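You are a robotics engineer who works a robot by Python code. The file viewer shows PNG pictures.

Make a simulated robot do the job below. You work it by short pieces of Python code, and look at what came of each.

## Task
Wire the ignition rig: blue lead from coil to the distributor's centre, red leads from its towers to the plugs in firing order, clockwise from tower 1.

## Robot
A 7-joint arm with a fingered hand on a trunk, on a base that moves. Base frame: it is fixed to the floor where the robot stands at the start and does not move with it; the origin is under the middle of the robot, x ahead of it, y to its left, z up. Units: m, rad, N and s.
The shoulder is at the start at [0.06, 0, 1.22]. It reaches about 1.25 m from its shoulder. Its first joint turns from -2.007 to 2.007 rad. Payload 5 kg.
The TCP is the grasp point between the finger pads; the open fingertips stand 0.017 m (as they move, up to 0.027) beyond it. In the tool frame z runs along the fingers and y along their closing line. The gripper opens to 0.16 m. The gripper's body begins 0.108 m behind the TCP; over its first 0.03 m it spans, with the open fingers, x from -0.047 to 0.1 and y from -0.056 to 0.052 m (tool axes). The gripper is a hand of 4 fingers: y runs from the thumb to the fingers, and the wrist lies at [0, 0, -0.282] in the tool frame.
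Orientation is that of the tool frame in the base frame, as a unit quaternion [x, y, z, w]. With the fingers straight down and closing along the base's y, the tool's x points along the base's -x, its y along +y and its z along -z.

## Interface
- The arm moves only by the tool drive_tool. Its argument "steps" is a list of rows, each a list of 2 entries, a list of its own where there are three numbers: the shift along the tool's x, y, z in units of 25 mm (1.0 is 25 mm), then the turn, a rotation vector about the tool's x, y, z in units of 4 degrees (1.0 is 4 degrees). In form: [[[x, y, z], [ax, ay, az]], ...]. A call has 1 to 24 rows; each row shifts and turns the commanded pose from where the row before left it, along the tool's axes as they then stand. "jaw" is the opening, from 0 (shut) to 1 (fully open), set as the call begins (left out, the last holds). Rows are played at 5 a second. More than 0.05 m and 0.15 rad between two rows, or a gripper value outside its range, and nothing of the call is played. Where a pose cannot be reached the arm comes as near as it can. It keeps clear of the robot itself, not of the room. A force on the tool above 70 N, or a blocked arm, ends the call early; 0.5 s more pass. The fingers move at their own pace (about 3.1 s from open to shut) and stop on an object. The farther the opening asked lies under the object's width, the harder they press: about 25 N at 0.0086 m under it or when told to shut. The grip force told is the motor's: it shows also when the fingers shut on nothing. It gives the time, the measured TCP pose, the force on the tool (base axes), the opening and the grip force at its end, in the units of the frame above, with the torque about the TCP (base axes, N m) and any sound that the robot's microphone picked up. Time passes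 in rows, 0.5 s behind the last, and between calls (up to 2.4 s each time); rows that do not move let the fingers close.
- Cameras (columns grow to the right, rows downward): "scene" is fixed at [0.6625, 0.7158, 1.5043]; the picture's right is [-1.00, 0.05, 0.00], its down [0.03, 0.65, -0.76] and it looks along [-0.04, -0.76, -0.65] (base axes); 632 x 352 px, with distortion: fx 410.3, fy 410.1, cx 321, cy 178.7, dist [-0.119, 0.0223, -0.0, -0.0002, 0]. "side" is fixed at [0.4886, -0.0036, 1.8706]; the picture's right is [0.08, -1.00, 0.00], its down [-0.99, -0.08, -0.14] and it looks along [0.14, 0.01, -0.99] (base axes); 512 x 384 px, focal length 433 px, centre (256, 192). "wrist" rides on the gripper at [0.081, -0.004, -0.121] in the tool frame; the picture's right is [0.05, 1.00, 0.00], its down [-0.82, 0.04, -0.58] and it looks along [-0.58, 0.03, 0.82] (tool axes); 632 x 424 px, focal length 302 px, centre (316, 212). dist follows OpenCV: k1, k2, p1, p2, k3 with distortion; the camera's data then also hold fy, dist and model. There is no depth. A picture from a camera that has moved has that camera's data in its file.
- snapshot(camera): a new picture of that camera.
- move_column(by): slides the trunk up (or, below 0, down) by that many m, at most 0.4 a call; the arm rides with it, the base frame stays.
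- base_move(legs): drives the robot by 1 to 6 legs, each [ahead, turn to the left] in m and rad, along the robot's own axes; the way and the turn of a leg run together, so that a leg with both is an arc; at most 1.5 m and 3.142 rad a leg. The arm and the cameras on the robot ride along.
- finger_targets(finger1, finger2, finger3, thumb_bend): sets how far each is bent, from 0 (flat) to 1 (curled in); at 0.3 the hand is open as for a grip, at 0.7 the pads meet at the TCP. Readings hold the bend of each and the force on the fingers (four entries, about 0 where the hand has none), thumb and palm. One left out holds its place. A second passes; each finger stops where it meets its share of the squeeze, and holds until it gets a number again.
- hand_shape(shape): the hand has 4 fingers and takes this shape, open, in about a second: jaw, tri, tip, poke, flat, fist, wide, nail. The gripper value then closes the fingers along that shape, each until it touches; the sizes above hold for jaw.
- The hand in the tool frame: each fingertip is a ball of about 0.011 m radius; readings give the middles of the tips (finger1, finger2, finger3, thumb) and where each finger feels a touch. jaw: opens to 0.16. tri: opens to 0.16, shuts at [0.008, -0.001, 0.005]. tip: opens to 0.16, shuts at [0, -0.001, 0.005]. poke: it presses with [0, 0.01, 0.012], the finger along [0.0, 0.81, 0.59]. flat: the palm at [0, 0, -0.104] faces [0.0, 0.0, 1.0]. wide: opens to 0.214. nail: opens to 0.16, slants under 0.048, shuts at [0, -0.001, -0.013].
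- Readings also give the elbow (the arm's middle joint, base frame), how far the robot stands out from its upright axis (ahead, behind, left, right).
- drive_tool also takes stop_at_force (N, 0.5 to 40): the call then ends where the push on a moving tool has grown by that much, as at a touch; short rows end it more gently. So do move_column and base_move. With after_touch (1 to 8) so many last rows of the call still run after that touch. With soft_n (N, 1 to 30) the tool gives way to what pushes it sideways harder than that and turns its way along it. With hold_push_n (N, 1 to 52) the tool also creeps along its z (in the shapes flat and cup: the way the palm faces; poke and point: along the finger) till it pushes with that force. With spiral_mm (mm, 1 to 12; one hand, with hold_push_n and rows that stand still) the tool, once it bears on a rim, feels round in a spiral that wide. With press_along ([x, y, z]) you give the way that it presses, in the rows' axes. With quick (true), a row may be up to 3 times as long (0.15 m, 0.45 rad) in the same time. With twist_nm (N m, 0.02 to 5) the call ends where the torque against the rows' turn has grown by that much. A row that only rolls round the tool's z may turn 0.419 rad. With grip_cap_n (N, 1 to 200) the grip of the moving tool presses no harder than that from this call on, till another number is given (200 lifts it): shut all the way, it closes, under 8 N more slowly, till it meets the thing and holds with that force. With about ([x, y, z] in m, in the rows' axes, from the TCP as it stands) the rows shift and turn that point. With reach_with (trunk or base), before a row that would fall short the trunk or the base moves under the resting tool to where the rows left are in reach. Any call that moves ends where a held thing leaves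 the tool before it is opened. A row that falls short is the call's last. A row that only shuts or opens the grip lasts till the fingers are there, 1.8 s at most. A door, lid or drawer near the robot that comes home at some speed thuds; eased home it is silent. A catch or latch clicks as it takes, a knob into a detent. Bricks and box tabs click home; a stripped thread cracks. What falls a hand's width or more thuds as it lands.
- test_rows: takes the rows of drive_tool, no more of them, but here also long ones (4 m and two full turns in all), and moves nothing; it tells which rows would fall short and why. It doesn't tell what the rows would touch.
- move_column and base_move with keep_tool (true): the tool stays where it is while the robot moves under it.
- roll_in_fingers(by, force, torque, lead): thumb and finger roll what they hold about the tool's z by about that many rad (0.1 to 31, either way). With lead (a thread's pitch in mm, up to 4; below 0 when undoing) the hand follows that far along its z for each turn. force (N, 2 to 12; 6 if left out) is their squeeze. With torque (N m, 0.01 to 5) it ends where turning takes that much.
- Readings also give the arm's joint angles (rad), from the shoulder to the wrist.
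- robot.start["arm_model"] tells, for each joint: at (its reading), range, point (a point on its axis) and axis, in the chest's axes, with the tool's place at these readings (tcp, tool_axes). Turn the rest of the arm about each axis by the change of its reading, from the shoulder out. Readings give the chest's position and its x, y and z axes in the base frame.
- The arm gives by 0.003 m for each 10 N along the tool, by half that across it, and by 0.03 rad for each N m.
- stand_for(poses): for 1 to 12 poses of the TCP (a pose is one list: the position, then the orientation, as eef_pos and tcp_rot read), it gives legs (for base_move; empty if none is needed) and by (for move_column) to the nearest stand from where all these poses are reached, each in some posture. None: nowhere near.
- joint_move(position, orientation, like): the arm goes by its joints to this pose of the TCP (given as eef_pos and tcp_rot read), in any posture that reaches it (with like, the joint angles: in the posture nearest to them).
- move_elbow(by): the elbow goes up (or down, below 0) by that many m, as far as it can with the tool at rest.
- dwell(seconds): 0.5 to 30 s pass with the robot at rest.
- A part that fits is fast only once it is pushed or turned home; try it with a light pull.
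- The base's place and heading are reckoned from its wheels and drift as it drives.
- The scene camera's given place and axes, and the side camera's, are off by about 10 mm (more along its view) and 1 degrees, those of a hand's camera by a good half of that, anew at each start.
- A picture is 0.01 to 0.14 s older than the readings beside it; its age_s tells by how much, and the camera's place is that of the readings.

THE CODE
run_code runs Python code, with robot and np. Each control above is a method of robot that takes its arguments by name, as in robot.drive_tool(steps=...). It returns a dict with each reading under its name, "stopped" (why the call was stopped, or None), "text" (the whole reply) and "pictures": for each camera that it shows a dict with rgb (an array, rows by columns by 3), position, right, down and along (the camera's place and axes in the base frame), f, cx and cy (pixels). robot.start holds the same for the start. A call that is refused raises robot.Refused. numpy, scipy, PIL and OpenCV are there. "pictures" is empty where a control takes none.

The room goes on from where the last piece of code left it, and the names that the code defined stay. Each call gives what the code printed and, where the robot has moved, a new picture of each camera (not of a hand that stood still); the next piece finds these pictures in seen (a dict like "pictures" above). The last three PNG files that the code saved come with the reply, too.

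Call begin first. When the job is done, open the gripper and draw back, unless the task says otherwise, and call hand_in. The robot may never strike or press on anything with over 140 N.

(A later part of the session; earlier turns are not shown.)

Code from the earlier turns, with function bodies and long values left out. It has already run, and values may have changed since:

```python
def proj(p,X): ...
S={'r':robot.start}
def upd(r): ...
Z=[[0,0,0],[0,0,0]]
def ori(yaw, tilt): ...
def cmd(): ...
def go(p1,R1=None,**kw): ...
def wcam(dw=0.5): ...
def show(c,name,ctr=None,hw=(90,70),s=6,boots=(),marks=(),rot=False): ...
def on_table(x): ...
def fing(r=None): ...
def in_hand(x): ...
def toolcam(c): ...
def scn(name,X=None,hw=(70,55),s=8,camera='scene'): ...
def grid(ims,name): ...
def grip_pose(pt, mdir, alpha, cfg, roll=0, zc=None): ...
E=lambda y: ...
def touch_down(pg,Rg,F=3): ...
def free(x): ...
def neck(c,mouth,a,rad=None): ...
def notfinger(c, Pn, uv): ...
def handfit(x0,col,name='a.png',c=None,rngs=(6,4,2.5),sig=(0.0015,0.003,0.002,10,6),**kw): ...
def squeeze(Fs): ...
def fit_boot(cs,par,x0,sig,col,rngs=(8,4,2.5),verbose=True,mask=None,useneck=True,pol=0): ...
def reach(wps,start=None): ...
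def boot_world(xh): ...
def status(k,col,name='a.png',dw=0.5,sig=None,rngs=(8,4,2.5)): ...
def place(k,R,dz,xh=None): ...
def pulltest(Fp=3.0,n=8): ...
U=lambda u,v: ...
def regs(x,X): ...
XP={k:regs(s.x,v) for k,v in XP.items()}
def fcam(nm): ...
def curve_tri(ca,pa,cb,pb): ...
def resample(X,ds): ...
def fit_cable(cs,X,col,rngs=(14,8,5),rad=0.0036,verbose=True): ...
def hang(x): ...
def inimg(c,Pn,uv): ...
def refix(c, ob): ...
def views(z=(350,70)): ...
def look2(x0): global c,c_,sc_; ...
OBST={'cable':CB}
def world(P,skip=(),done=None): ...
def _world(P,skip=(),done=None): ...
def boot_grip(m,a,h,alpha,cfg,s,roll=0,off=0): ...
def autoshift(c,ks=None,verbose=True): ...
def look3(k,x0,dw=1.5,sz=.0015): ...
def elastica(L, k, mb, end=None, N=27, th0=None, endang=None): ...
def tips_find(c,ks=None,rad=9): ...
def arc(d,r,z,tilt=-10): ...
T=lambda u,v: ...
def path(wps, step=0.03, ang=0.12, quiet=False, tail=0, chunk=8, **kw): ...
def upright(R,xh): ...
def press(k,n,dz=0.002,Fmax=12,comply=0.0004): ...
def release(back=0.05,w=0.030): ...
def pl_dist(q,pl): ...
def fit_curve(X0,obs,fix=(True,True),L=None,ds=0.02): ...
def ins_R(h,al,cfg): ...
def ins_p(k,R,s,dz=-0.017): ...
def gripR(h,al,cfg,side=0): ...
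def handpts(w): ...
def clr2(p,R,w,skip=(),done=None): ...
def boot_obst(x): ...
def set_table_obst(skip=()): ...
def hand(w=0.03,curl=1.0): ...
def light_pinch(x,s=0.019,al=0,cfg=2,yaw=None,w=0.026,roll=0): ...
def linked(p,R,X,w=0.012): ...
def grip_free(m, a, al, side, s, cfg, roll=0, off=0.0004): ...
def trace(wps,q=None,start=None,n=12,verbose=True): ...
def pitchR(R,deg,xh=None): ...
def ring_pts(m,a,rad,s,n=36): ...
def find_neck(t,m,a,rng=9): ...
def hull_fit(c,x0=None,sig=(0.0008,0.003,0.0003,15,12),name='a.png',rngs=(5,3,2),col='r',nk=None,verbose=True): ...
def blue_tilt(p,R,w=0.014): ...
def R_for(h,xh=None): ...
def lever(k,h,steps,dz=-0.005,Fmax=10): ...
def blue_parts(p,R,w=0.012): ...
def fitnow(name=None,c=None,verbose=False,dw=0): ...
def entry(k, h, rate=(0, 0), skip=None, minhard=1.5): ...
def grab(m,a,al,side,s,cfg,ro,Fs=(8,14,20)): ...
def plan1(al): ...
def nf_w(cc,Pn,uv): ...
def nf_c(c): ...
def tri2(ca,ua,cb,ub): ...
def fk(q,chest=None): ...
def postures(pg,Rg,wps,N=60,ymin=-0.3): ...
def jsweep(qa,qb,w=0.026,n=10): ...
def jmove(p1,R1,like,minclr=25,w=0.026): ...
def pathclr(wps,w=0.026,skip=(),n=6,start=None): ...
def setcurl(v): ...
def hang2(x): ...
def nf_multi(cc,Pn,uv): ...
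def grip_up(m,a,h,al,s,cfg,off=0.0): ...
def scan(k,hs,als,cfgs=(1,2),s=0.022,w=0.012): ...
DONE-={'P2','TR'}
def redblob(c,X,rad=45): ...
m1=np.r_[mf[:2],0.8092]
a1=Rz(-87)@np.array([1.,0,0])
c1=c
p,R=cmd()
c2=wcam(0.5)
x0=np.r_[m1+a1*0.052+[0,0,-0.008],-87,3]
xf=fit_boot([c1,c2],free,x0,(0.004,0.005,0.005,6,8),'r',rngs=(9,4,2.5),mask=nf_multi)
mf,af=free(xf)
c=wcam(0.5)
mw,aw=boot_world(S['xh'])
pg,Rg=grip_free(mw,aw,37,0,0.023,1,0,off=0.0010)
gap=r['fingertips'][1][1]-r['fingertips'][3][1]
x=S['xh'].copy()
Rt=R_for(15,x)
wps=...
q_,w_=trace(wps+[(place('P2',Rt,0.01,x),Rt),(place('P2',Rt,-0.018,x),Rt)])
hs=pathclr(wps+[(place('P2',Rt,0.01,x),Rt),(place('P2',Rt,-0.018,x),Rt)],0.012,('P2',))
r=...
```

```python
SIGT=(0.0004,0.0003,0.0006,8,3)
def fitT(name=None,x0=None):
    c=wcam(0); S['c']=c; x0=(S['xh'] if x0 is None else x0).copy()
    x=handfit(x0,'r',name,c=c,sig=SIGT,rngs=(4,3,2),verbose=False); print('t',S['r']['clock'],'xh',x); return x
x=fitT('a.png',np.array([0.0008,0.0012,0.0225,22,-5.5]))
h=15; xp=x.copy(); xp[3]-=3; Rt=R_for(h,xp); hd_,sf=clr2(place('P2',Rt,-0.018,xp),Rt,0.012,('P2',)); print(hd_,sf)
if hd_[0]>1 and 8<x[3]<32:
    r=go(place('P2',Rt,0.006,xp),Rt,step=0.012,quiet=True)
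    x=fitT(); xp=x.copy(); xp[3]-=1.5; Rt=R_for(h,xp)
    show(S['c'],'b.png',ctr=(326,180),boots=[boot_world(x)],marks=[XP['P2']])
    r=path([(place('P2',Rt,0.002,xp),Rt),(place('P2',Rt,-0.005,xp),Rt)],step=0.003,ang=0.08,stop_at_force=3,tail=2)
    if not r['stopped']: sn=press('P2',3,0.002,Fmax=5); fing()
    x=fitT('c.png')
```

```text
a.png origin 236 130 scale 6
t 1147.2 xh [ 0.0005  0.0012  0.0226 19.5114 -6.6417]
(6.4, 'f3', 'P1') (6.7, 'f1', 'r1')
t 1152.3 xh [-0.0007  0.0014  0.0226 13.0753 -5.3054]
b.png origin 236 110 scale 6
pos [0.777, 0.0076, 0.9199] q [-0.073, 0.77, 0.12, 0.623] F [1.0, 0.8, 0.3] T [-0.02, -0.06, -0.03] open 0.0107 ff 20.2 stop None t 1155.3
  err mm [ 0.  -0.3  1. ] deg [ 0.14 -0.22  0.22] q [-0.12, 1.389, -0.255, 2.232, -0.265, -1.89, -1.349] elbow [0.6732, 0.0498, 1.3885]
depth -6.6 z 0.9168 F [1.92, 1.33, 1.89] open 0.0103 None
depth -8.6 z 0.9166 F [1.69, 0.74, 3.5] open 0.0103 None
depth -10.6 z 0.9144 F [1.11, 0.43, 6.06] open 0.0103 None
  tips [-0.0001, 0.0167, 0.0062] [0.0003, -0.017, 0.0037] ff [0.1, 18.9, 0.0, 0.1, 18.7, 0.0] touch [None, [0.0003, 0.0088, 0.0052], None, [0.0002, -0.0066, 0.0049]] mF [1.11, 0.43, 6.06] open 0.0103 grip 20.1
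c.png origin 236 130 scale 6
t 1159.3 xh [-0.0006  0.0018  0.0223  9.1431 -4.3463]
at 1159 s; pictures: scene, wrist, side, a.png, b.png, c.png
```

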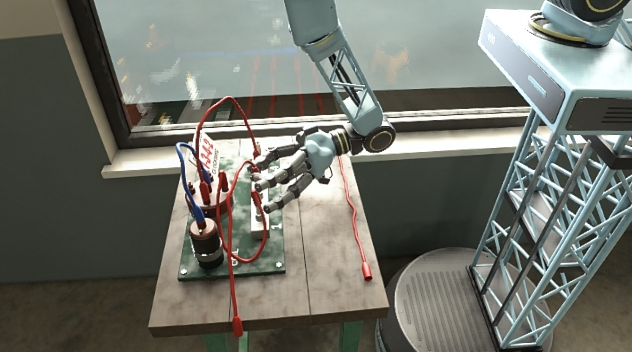

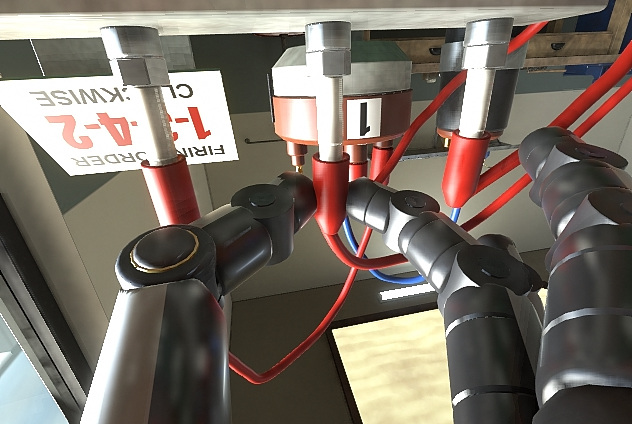

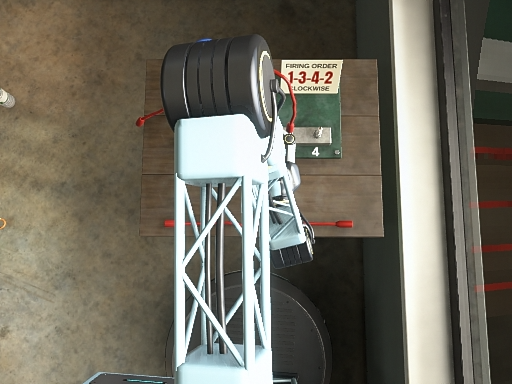

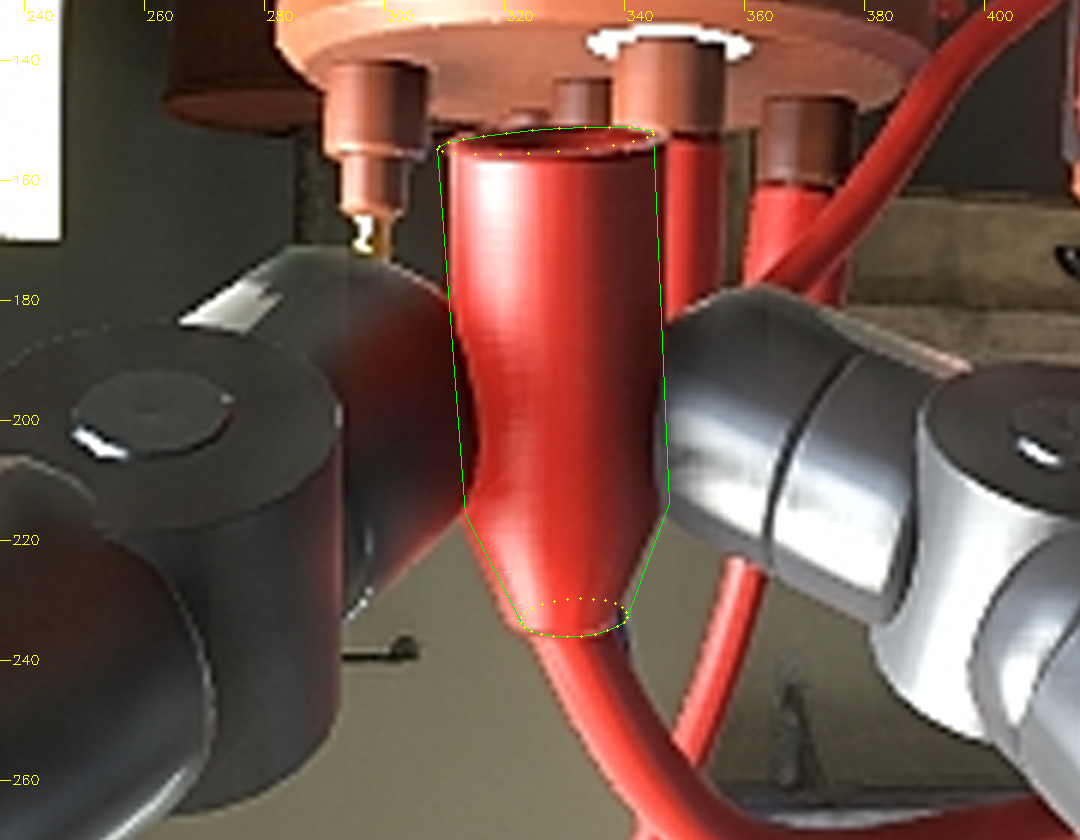

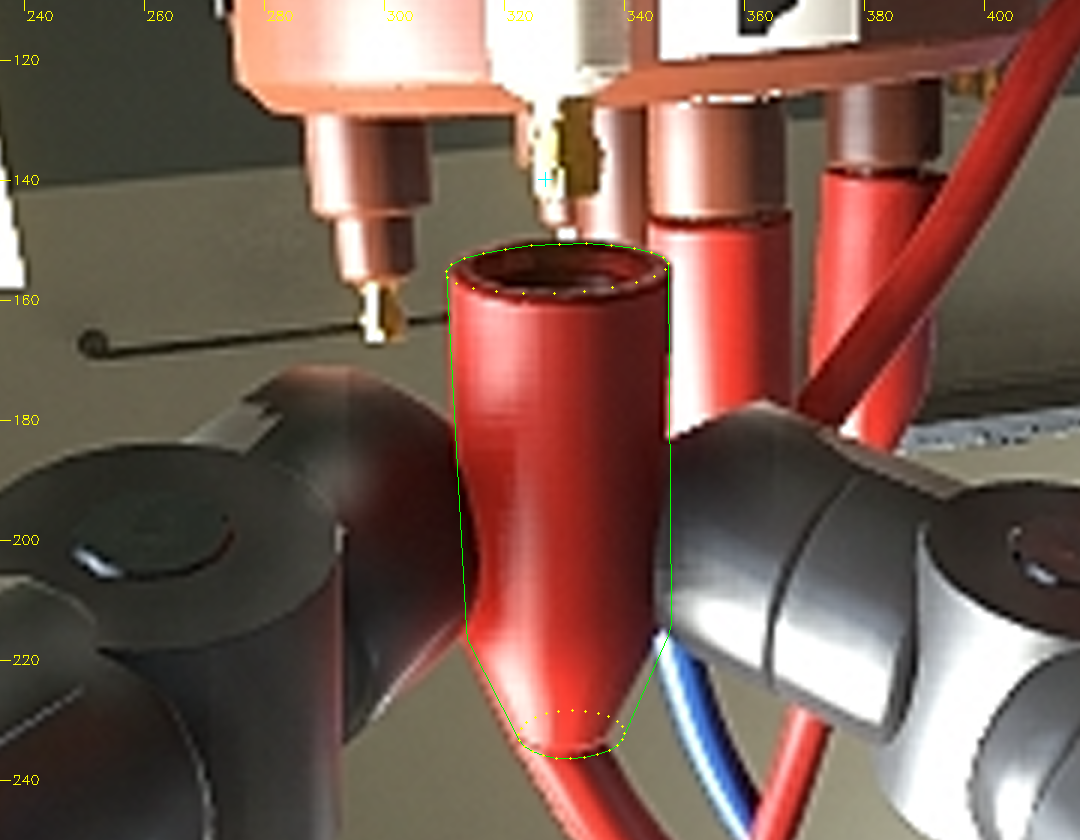

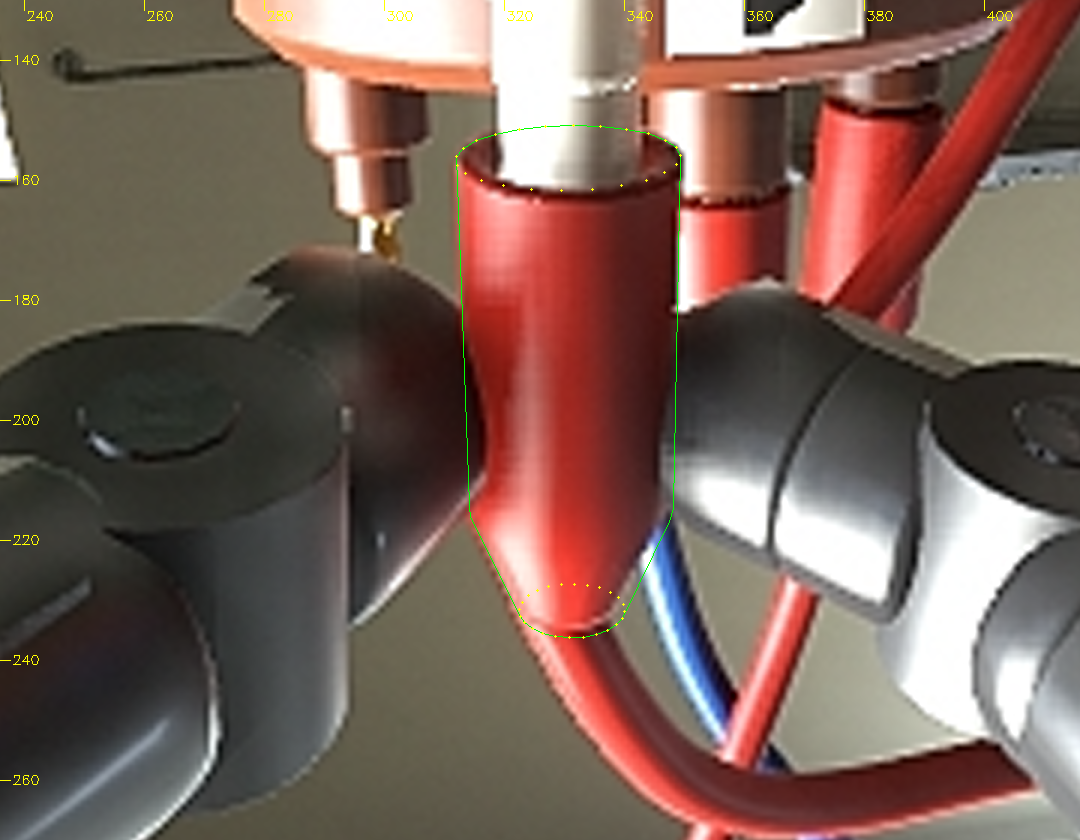

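```python
sn=press('P2',7,0.002,Fmax=14); fing()
if sn:
    pulltest(); c=wcam(0); show(c,'a.png',ctr=(326,180))
    p,R=cmd(); DONE.add('P2'); print(pathclr([(p+[0,0,0.006]-R[:,2]*0.015,R),(p+[0,0,0.02]-R[:,2]*0.05,R)],0.022), S['r']['joint angles'])
```

```text
depth -12.3 z 0.9129 F [0.79, 0.34, 8.38] open 0.0103 None
depth -14.3 z 0.9119 F [0.34, 0.25, 9.89] open 0.0103 None
  >> ['heard: snap']
depth -16.3 z 0.9099 F [0.16, 0.61, 9.11] open 0.0103 None
  tips [-0.0001, 0.0167, 0.0062] [0.0003, -0.017, 0.0037] ff [0.1, 19.5, 0.0, 0.0, 18.8, 0.0] touch [None, [-0.0005, 0.0092, 0.0049], None, [0.0011, -0.0069, 0.0048]] mF [0.16, 0.61, 9.11] open 0.0103 grip 20.4
  up 3.0 z 0.9103 F [0.4, 0.38, 1.73]
  up 1.7 z 0.9096 F [-1.24, -0.35, -7.61]
a.png origin 236 110 scale 6
    ((0.9, 'ftip', 'P2'), (1.8, 'f1', 'r1'))
    ((8.9, 'ftip', 'P2'), (19.2, 'f1', 'r1'))
(0.9, 1.8) [-0.12, 1.403, -0.251, 2.217, -0.262, -1.885, -1.349]
at 1166 s; pictures: scene, wrist, side, a.png
```

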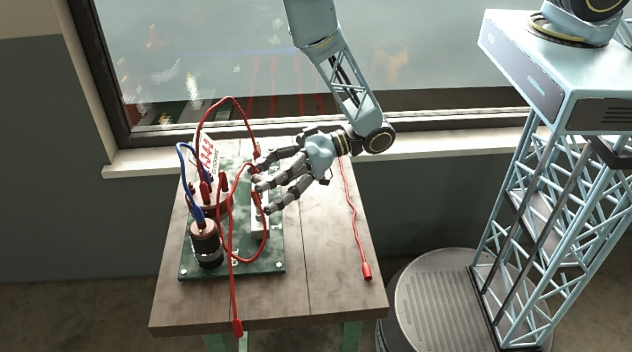

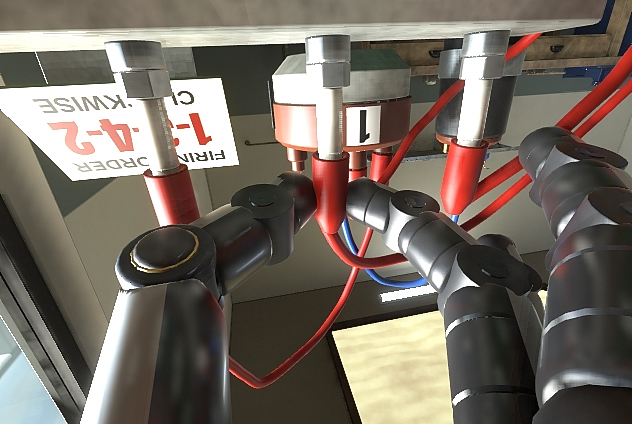

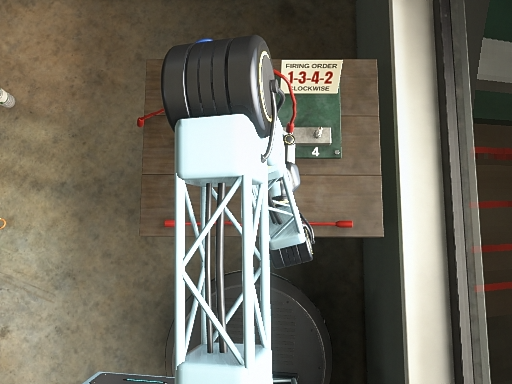

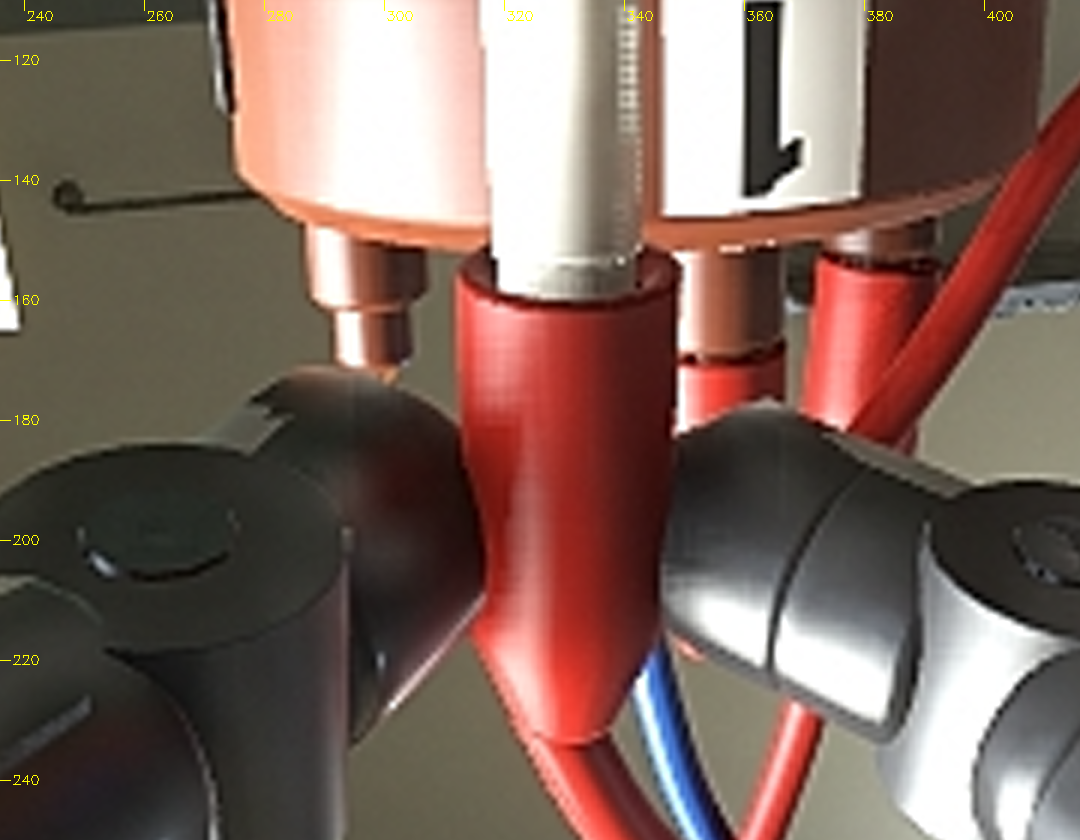

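```python
p,R=cmd(); p=p+[0,0,-0.002]; go(p,R,step=0.002,tail=1,quiet=True); S['cmd']=(p,R)
r=upd(robot.drive_tool(steps=[Z]*5,jaw=0.023/0.16,grip_cap_n=200)); fing()
r=path([(p+[0,0,0.006]-R[:,2]*0.015,R),(p+[0,0,0.02]-R[:,2]*0.05,R)],step=0.008,stop_at_force=4,quiet=True)
if not r['stopped']:
    wps=[(np.array([0.715,0.0,0.95]),ori(10,45)),(np.array([0.66,0.06,0.98]),ori(0,10)),(np.array([0.62,0.27,0.97]),ori(-50,10))]
    q_,w_=trace(wps); hs=pathclr(wps,0.024)
    if w_<0.002 and reach(wps): r=path(wps)
sd=fcam('side'); sc2=fcam('scene')
show(sd,'a.png',ctr=(222,115),hw=(110,80),s=5); show(sc2,'b.png',ctr=(240,235),hw=(100,117),s=4)
```

```text
tips [0.0004, 0.0216, 0.0058] [-0.0002, -0.0239, 0.004] ff [0.1, 0.0, 0.0, 0.0, 0.1, 0.1] touch None mF [-0.54, -0.31, -0.43] open 0.0228 grip 0.0
   [0.72 0.   0.95] q [-0.44  1.07 -0.51  2.48 -0.33 -1.2  -1.12] elbow [0.6  0.18 1.55] err 0.0
   [0.66 0.06 0.98] q [-0.27  0.67 -0.14  2.37 -0.75 -0.09 -0.66] elbow [0.51 0.09 1.71] err 0.0
   [0.62 0.27 0.97] q [-0.85  0.75 -0.24  2.18 -0.06  0.22  0.03] elbow [0.43 0.27 1.68] err 0.0
    ((35.4, 'ftip', 'P2'), (41.9, 'ttip', 'r2'))
    ((54.3, 'ttip', 'P2'), (63.9, 'f3', 'r1'))
    ((99, '', ''), (99, '', ''))
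pos [0.6196, 0.2707, 0.9696] q [0.421, 0.903, -0.037, 0.078] F [0.1, -0.8, 0.0] T [0.0, -0.01, 0.01] open 0.0229 ff 0.1 stop None t 1176.7
  err mm [-0.4  0.7 -0.4] deg [0.03 0.11 0.  ] q [-0.927, 0.754, -0.323, 2.183, 0.19, 0.232, -0.194] elbow [0.4124, 0.2904, 1.6766]
a.png origin 112 35 scale 5
b.png origin 140 118 scale 4
at 1177 s; pictures: scene, wrist, side, a.png, b.png
```

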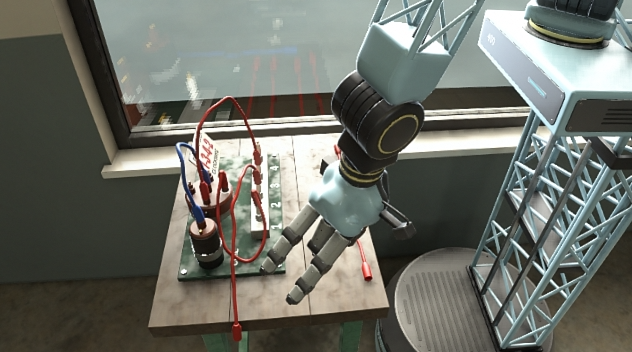

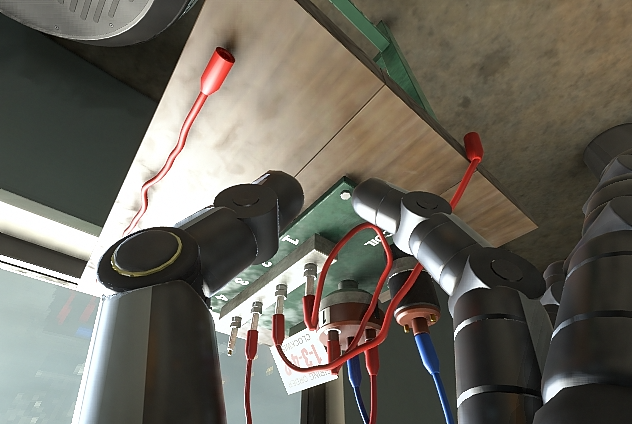

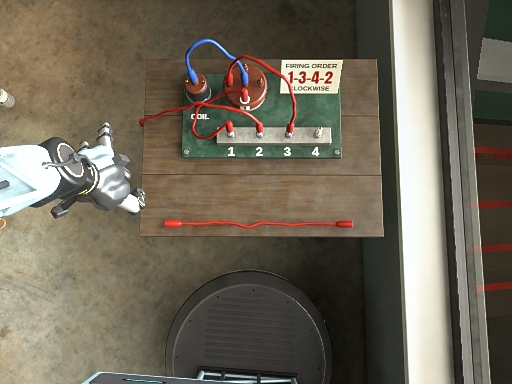

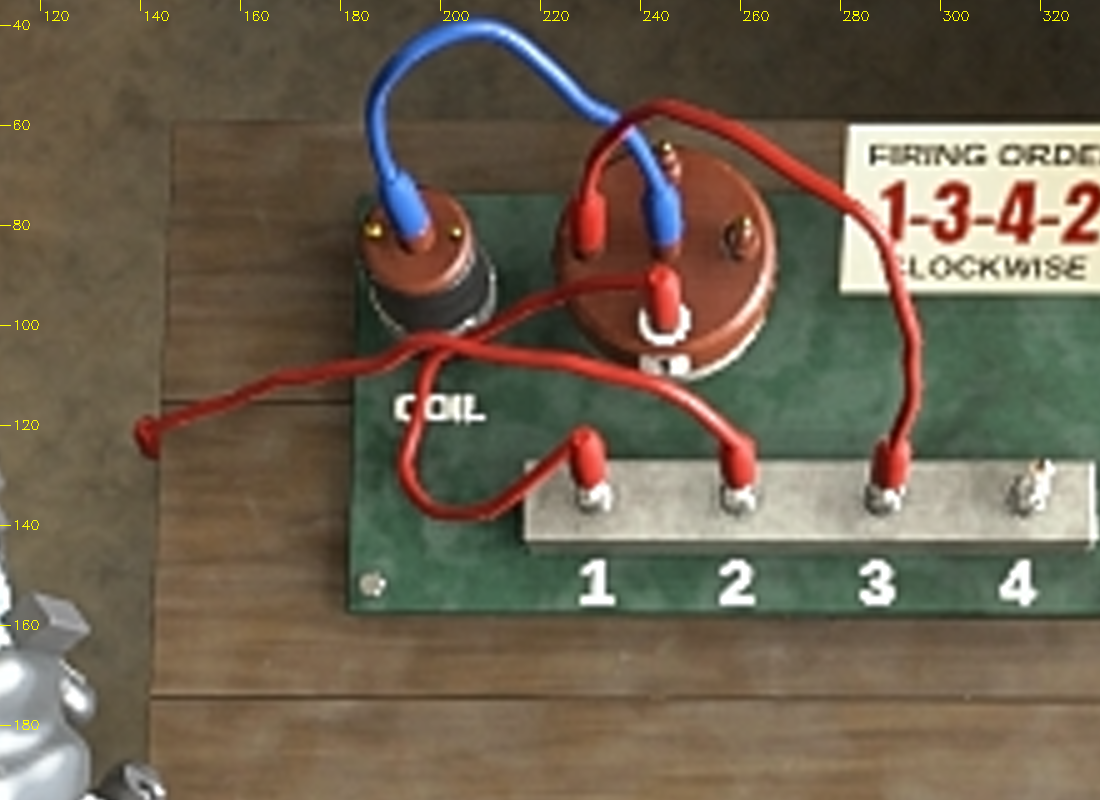

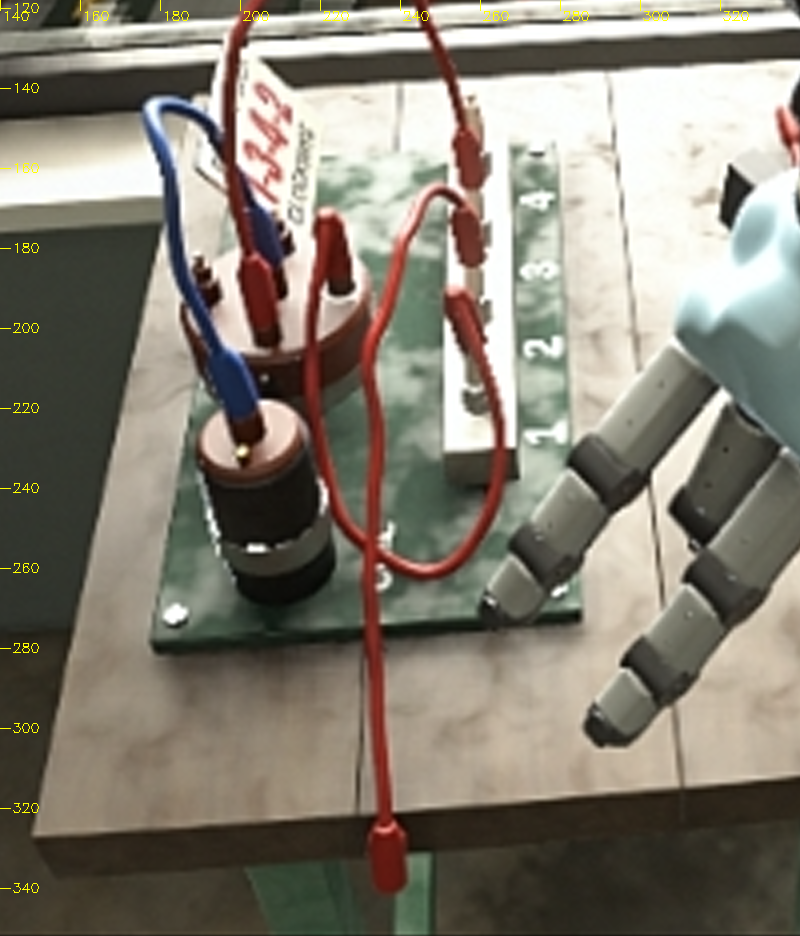

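```python
c=wcam(0)
nk,e=tri2(c,(476,160),sc2,(237,323+2)); nk2,e2=tri2(sd,(141.5,120.5),sc2,(237,323+2)); print(nk,e,nk2,e2)
xh_=fit_boot([c],hang2,np.r_[nk+[0,0,-0.04],0,0],(0.004,0.004,0.004,3,3),'r',rngs=(5,3,2),useneck=False); mh,ah=hang2(xh_)
print('edge y',0.288+(mh[0]-0.516)*0.064)
show(c,'a.png',ctr=proj(c,mh-ah*0.02),hw=(50,40),s=8,boots=[(mh,ah)])
Xr3=fit_curve([XP['P2']+[0,0,0.023],[0.80,0.04,0.96],[0.82,0.13,0.94],[0.825,0.22,0.87],nk],[(sd,[(255,119),(246,112),(230,108),(210,105),(197,103),(185,108),(165,112),(150,118)]),(sc2,[(249,166),(242,173),(237,190),(232,210),(234,230),(233,260),(234,290),(236,312)]),(c,[(287,360),(300,369),(325,366),(345,355),(365,325),(385,290),(410,255),(460,195)])],L=0.385)
OBST['r3']=resample(Xr3,0.006); print(Xr3[::2].round(3))
setcurl(0); pg,Rg=grip_up(mh,ah,-87,45,0.023,2); print(clr2(pg,Rg,0.028))
r=jmove(pg-Rg[:,2]*0.06+[0,0.02,0.10],Rg,[-0.5,1.3,0.5,1.3,1.8,-1.3,1.4])
```

```text
[0.8094 0.3114 0.7984] 0.002344867956216699 [0.8101 0.3142 0.8001] 0.0022247953610101344
fit [ 0.8168  0.3182  0.7548  1.8576 10.5244] n [32] [0] med px 0.21
edge y 0.3072481585465059
a.png origin 424 109 scale 8
len 0.385 [np.float64(2.3), np.float64(0.6), np.float64(2.5)]
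[[0.781 0.01  0.924]
 [0.793 0.033 0.955]
 [0.803 0.071 0.961]
 [0.812 0.107 0.948]
 [0.82  0.137 0.921]
 [0.816 0.164 0.895]
 [0.824 0.193 0.869]
 [0.819 0.229 0.854]
 [0.813 0.266 0.839]
 [0.81  0.298 0.814]]
((-10.6, 'ttip', 'table'), (14.7, 'ftip', 'r3'))
[-0.49  1.39  0.54  1.04  2.07 -1.59  1.18] 6.528239705094147e-06 (((99, '', ''), array([0.62, 0.27, 0.97]), array([0.41, 0.29, 1.67])), np.float64(0.26))
pos [0.8126, 0.3799, 0.9226] q [0.67, -0.635, 0.278, 0.265] F [-0.7, 0.6, -0.4] T [0.03, -0.01, 0.03] open 0.0228 ff 0.1 stop None t 1181.2
[-0.499, 1.389, 0.531, 1.037, 2.077, -1.593, 1.176] [0.607, 0.2549, 1.3928]
at 1181 s; pictures: scene, wrist, side, a.png
```

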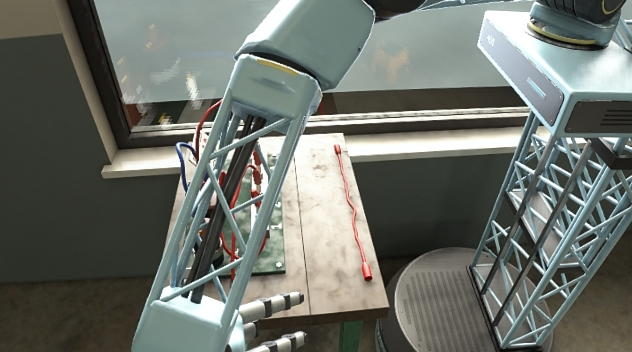

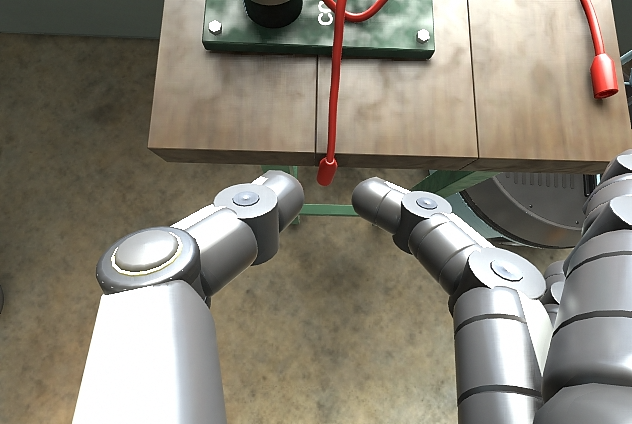

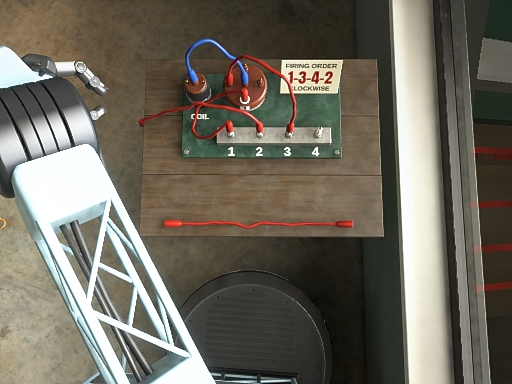

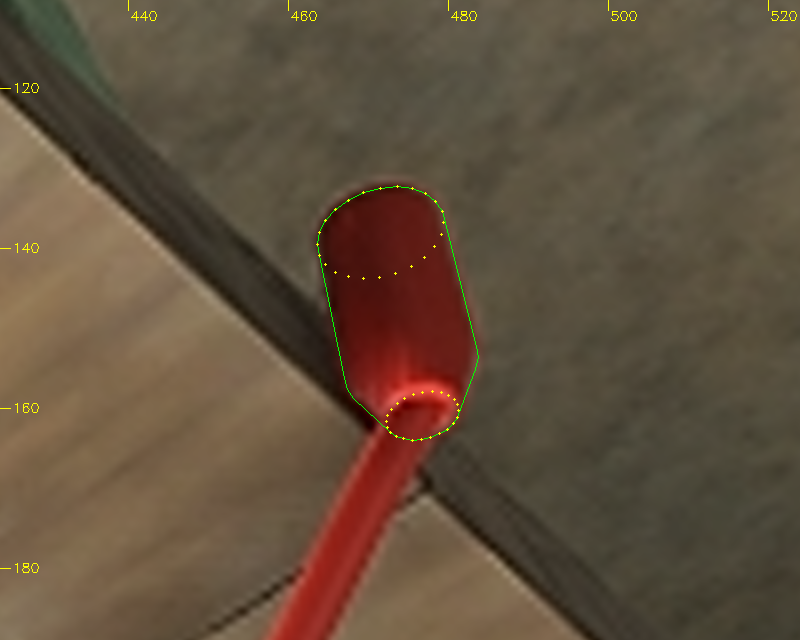

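```python
cA=c; cB=wcam(0.5)
r=go(pg-Rg[:,2]*0.04+[0,0.012,0.0],Rg,step=0.02,jaw=0.028/0.16,quiet=True); cC=wcam(0.5)
xh_=fit_boot([cA,cB,cC],hang2,np.r_[0.812,0.319,0.759,2,8],(0.004,0.004,0.004,6,6),'r',rngs=(7,4,2),useneck=False,mask=nf_multi); mh,ah=hang2(xh_); print(mh,ah,'pinch',mh-ah*0.023)
show(cC,'a.png',ctr=proj(cC,mh-ah*0.02),hw=(70,55),s=7,boots=[(mh,ah)],marks=[np.array([x_,0.288+(x_-0.516)*0.064,z_]) for x_ in (0.78,0.795,0.83,0.845) for z_ in (0.8,0.77)])
show(cB,'b.png',ctr=proj(cB,mh-ah*0.02),hw=(50,40),s=8,boots=[(mh,ah)]); show(cA,'c.png',ctr=proj(cA,mh-ah*0.02),hw=(50,40),s=8,boots=[(mh,ah)])
```

```text
fit [ 0.8099  0.3206  0.761   4.0008 13.414 ] n [25, 31, 32] [0, 0, 0] med px 0.46
[0.8099 0.3206 0.761 ] [ 0.0679  0.2314 -0.9705] pinch [0.8083 0.3153 0.7833]
a.png origin 267 90 scale 7
b.png origin 277 127 scale 8
c.png origin 423 107 scale 8
at 1184 s; pictures: scene, wrist, side, a.png, b.png, c.png
```

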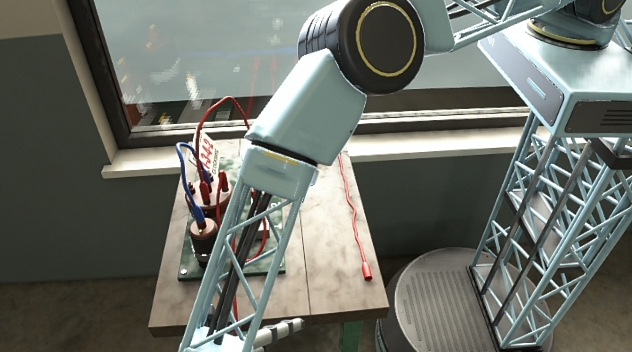

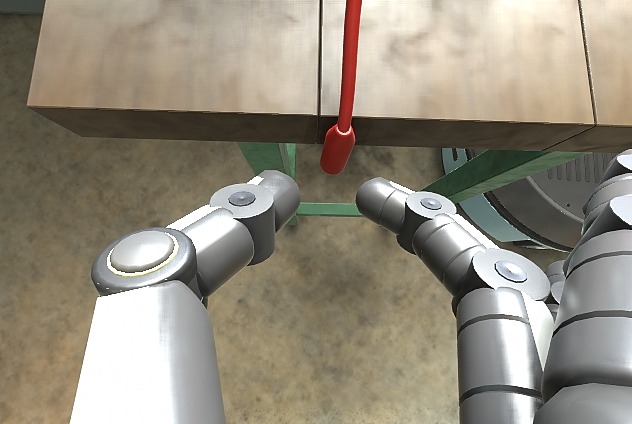

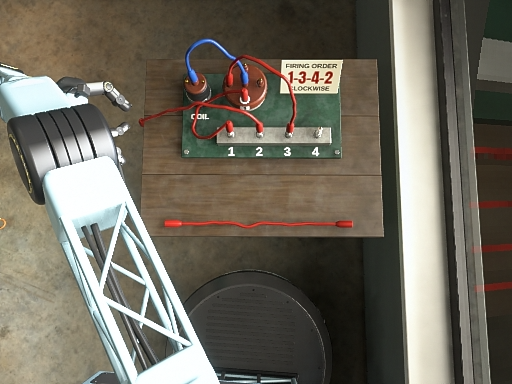

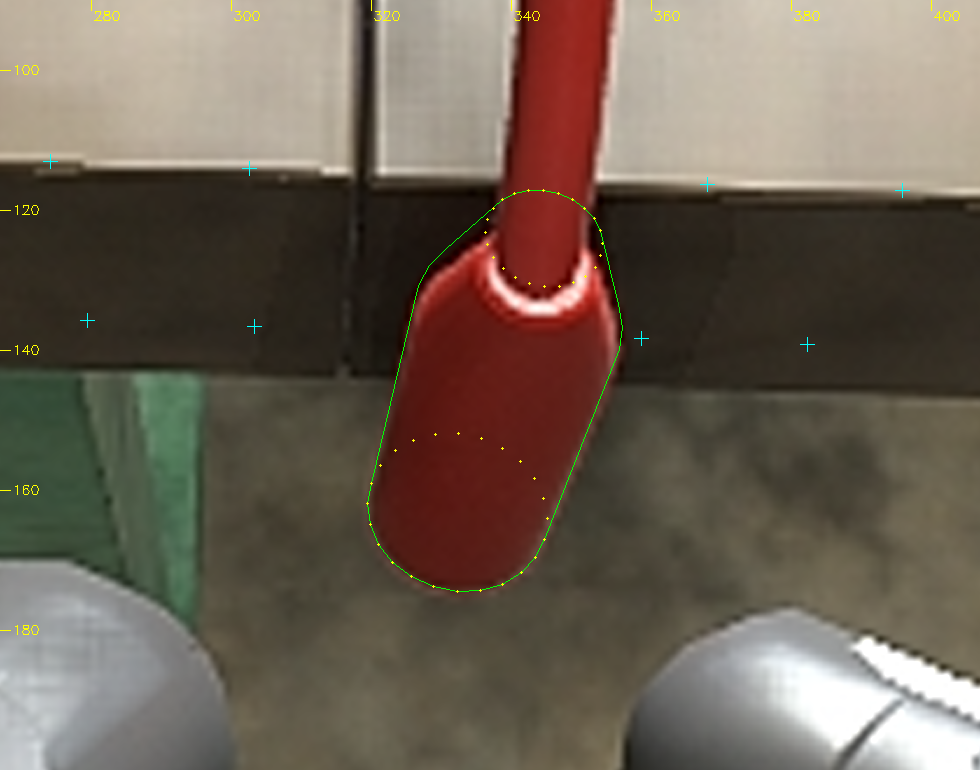

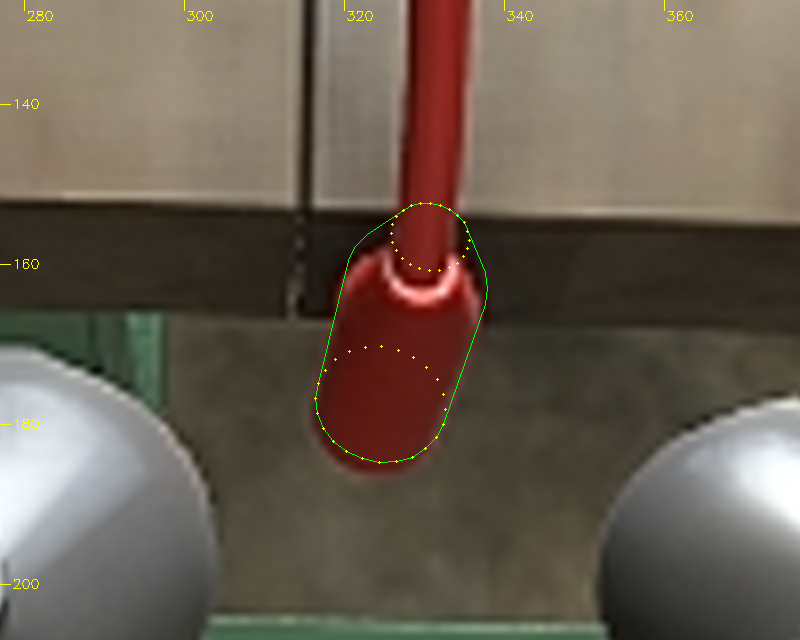

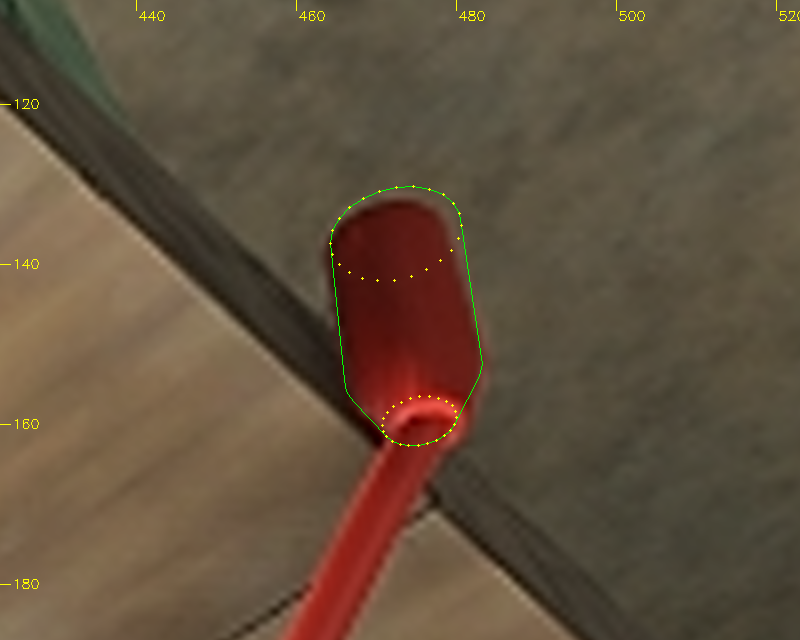

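```python
mh=np.array([0.8099,0.3208,0.7595]); ah=np.array([0.06,0.16,-0.985]); ah/=np.linalg.norm(ah); S['cfg']=2
pg,Rg=grip_up(mh,ah,-86.3,52,0.019,2); hd=np.array([np.cos(np.radians(-86.3)),np.sin(np.radians(-86.3)),0])
print([(d_,clr2(pg-hd*d_,Rg,0.026)[0]) for d_ in (0,0.003,0.005,0.007)])
r=go(pg-hd*0.014+[0,0,0.008],Rg,step=0.01,jaw=0.026/0.16,quiet=True)
r=go(pg-hd*0.010,Rg,step=0.005,stop_at_force=2,quiet=True)
r=go(pg,Rg,step=0.001,stop_at_force=2,quiet=True); fing(); print('short by',((pg-cmd()[0])@hd*1000).round(1))
r=upd(robot.drive_tool(steps=[Z]*8,jaw=0,grip_cap_n=3)); fing()
gap=r['fingertips'][1][1]-r['fingertips'][3][1]; print('gap',round(gap*1000,1))
if gap>0.029:
    p,R=cmd(); r=go(p-hd*0.03+[0,0,-0.018],R,step=0.006,stop_at_force=2.5,quiet=True); fing()
    r=upd(robot.drive_tool(steps=[Z]*6,jaw=0.03/0.16,grip_cap_n=200))
c=wcam(0.5); show(c,'a.png',ctr=(326,170),hw=(90,80))
```

```text
[(0, (-5.3, 'ttip', 'table')), (0.003, (-2.3, 'ttip', 'table')), (0.005, (-0.3, 'ttip', 'table')), (0.007, (1.7, 'ttip', 'table'))]
  >> ["stopped in row 8: the force on the tool changed by as much as was asked; the commanded pose now lies on the row's line, as far along as the tool got"]
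  tips [-0.0001, 0.0233, 0.005] [0.0002, -0.025, 0.004] ff [0.1, 0.1, 0.0, 0.0, 0.5, 0.1] touch [None, None, None, [0.0079, -0.029, 0.0182]] mF None open 0.0252 grip 0.0
short by 5.5
  tips [0.0006, 0.0183, 0.006] [-0.0005, -0.0181, 0.0041] ff [3.4, 2.3, 0.0, 0.0, 2.3, 0.0] touch [[0.0253, 0.1154, 0.0], [0.0011, 0.009, 0.0058], None, [0.0009, -0.006, 0.0064]] mF [-0.56, 0.35, 1.52] open 0.0135 grip 2.9
gap 36.4
  >> ["stopped in row 2: the force on the tool changed by as much as was asked; the commanded pose now lies on the row's line, as far along as the tool got"]
  tips [0.0006, 0.0183, 0.006] [-0.0005, -0.0181, 0.0041] ff [3.7, 2.4, 0.0, 0.0, 2.3, 0.0] touch [[0.027, 0.1145, 0.0009], [0.0012, 0.009, 0.006], None, [0.0012, -0.0073, 0.006]] mF None open 0.0135 grip 3.0
a.png origin 236 90 scale 6
at 1194 s; pictures: scene, wrist, side, a.png
```

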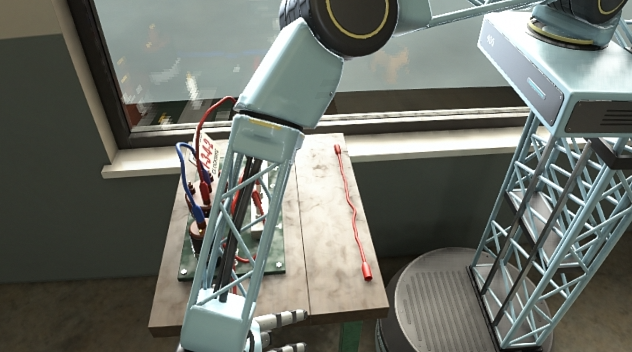

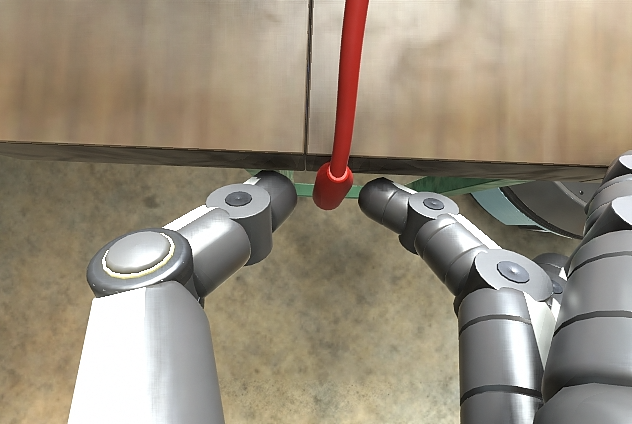

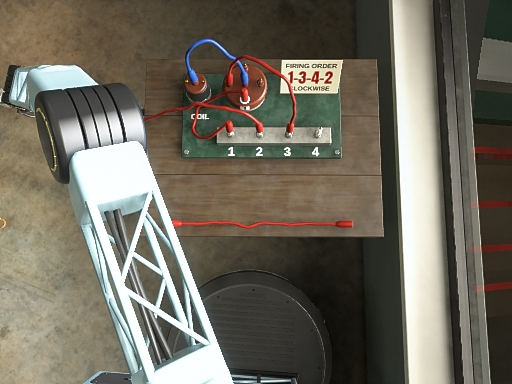

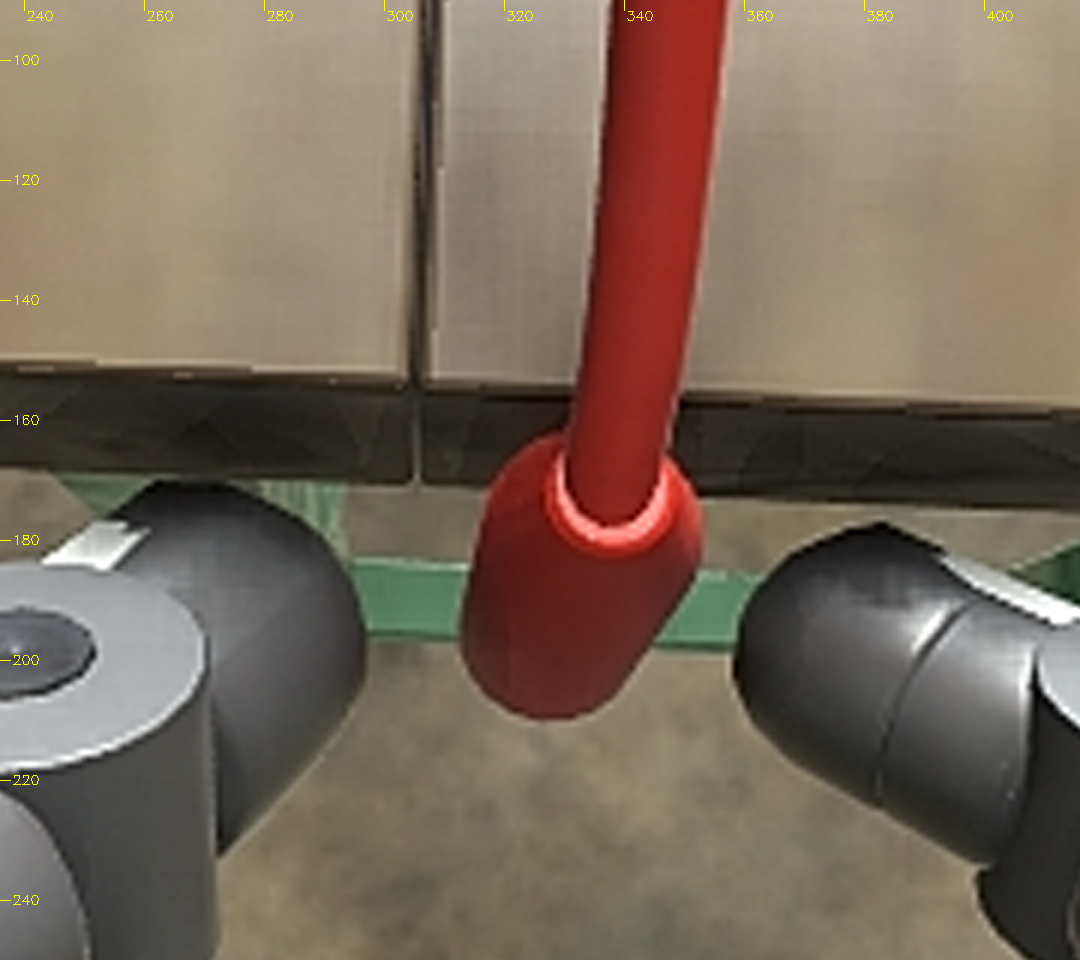

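```python
p,R=cmd(); print(p)
x=hull_fit(c,name='b.png',verbose=True) if False else None
r=go(p+hd*0.003,R,step=0.001,stop_at_force=2,jaw=0.026/0.16,quiet=True)
r=upd(robot.drive_tool(steps=[Z]*8,jaw=0,grip_cap_n=3)); fing()
gap=r['fingertips'][1][1]-r['fingertips'][3][1]; print('gap',round(gap*1000,1))
if gap>0.029:
    p,R=cmd(); r=path([(p-hd*0.03+[0,0,0.001],R),(p-hd*0.036+[0,0,-0.016],R)],step=0.006,stop_at_force=4,quiet=True); fing()
    c=wcam(0.5); show(c,'b.png',ctr=(326,170),hw=(90,80))
    r=upd(robot.drive_tool(steps=[Z]*6,jaw=0.03/0.16,grip_cap_n=200))
c=wcam(0.5); show(c,'a.png',ctr=(326,170),hw=(90,80))
```

```text
[0.8081 0.3287 0.7834]
  >> ["stopped in row 3: the force on the tool changed by as much as was asked; the commanded pose now lies on the row's line, as far along as the tool got"]
  tips [-0.0006, 0.0162, 0.0074] [-0.0002, -0.021, 0.0047] ff [3.2, 3.3, 0.0, 0.0, 4.6, 0.0] touch [[0.025, 0.1157, -0.0011], [0.001, 0.0076, 0.0061], None, [0.0036, -0.0125, 0.01]] mF [-0.49, 1.09, 1.21] open 0.0112 grip 2.7
gap 37.2
  tips [-0.0006, 0.0162, 0.0074] [0.0003, -0.0187, 0.0042] ff [0.1, 3.3, 0.1, 0.0, 3.3, 0.1] touch [None, [0.0005, 0.0065, 0.0077], None, [0.0008, -0.0091, 0.0072]] mF None open 0.0111 grip 2.9
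b.png origin 236 90 scale 6
a.png origin 236 90 scale 6
at 1204 s; pictures: scene, wrist, side, b.png, a.png
```

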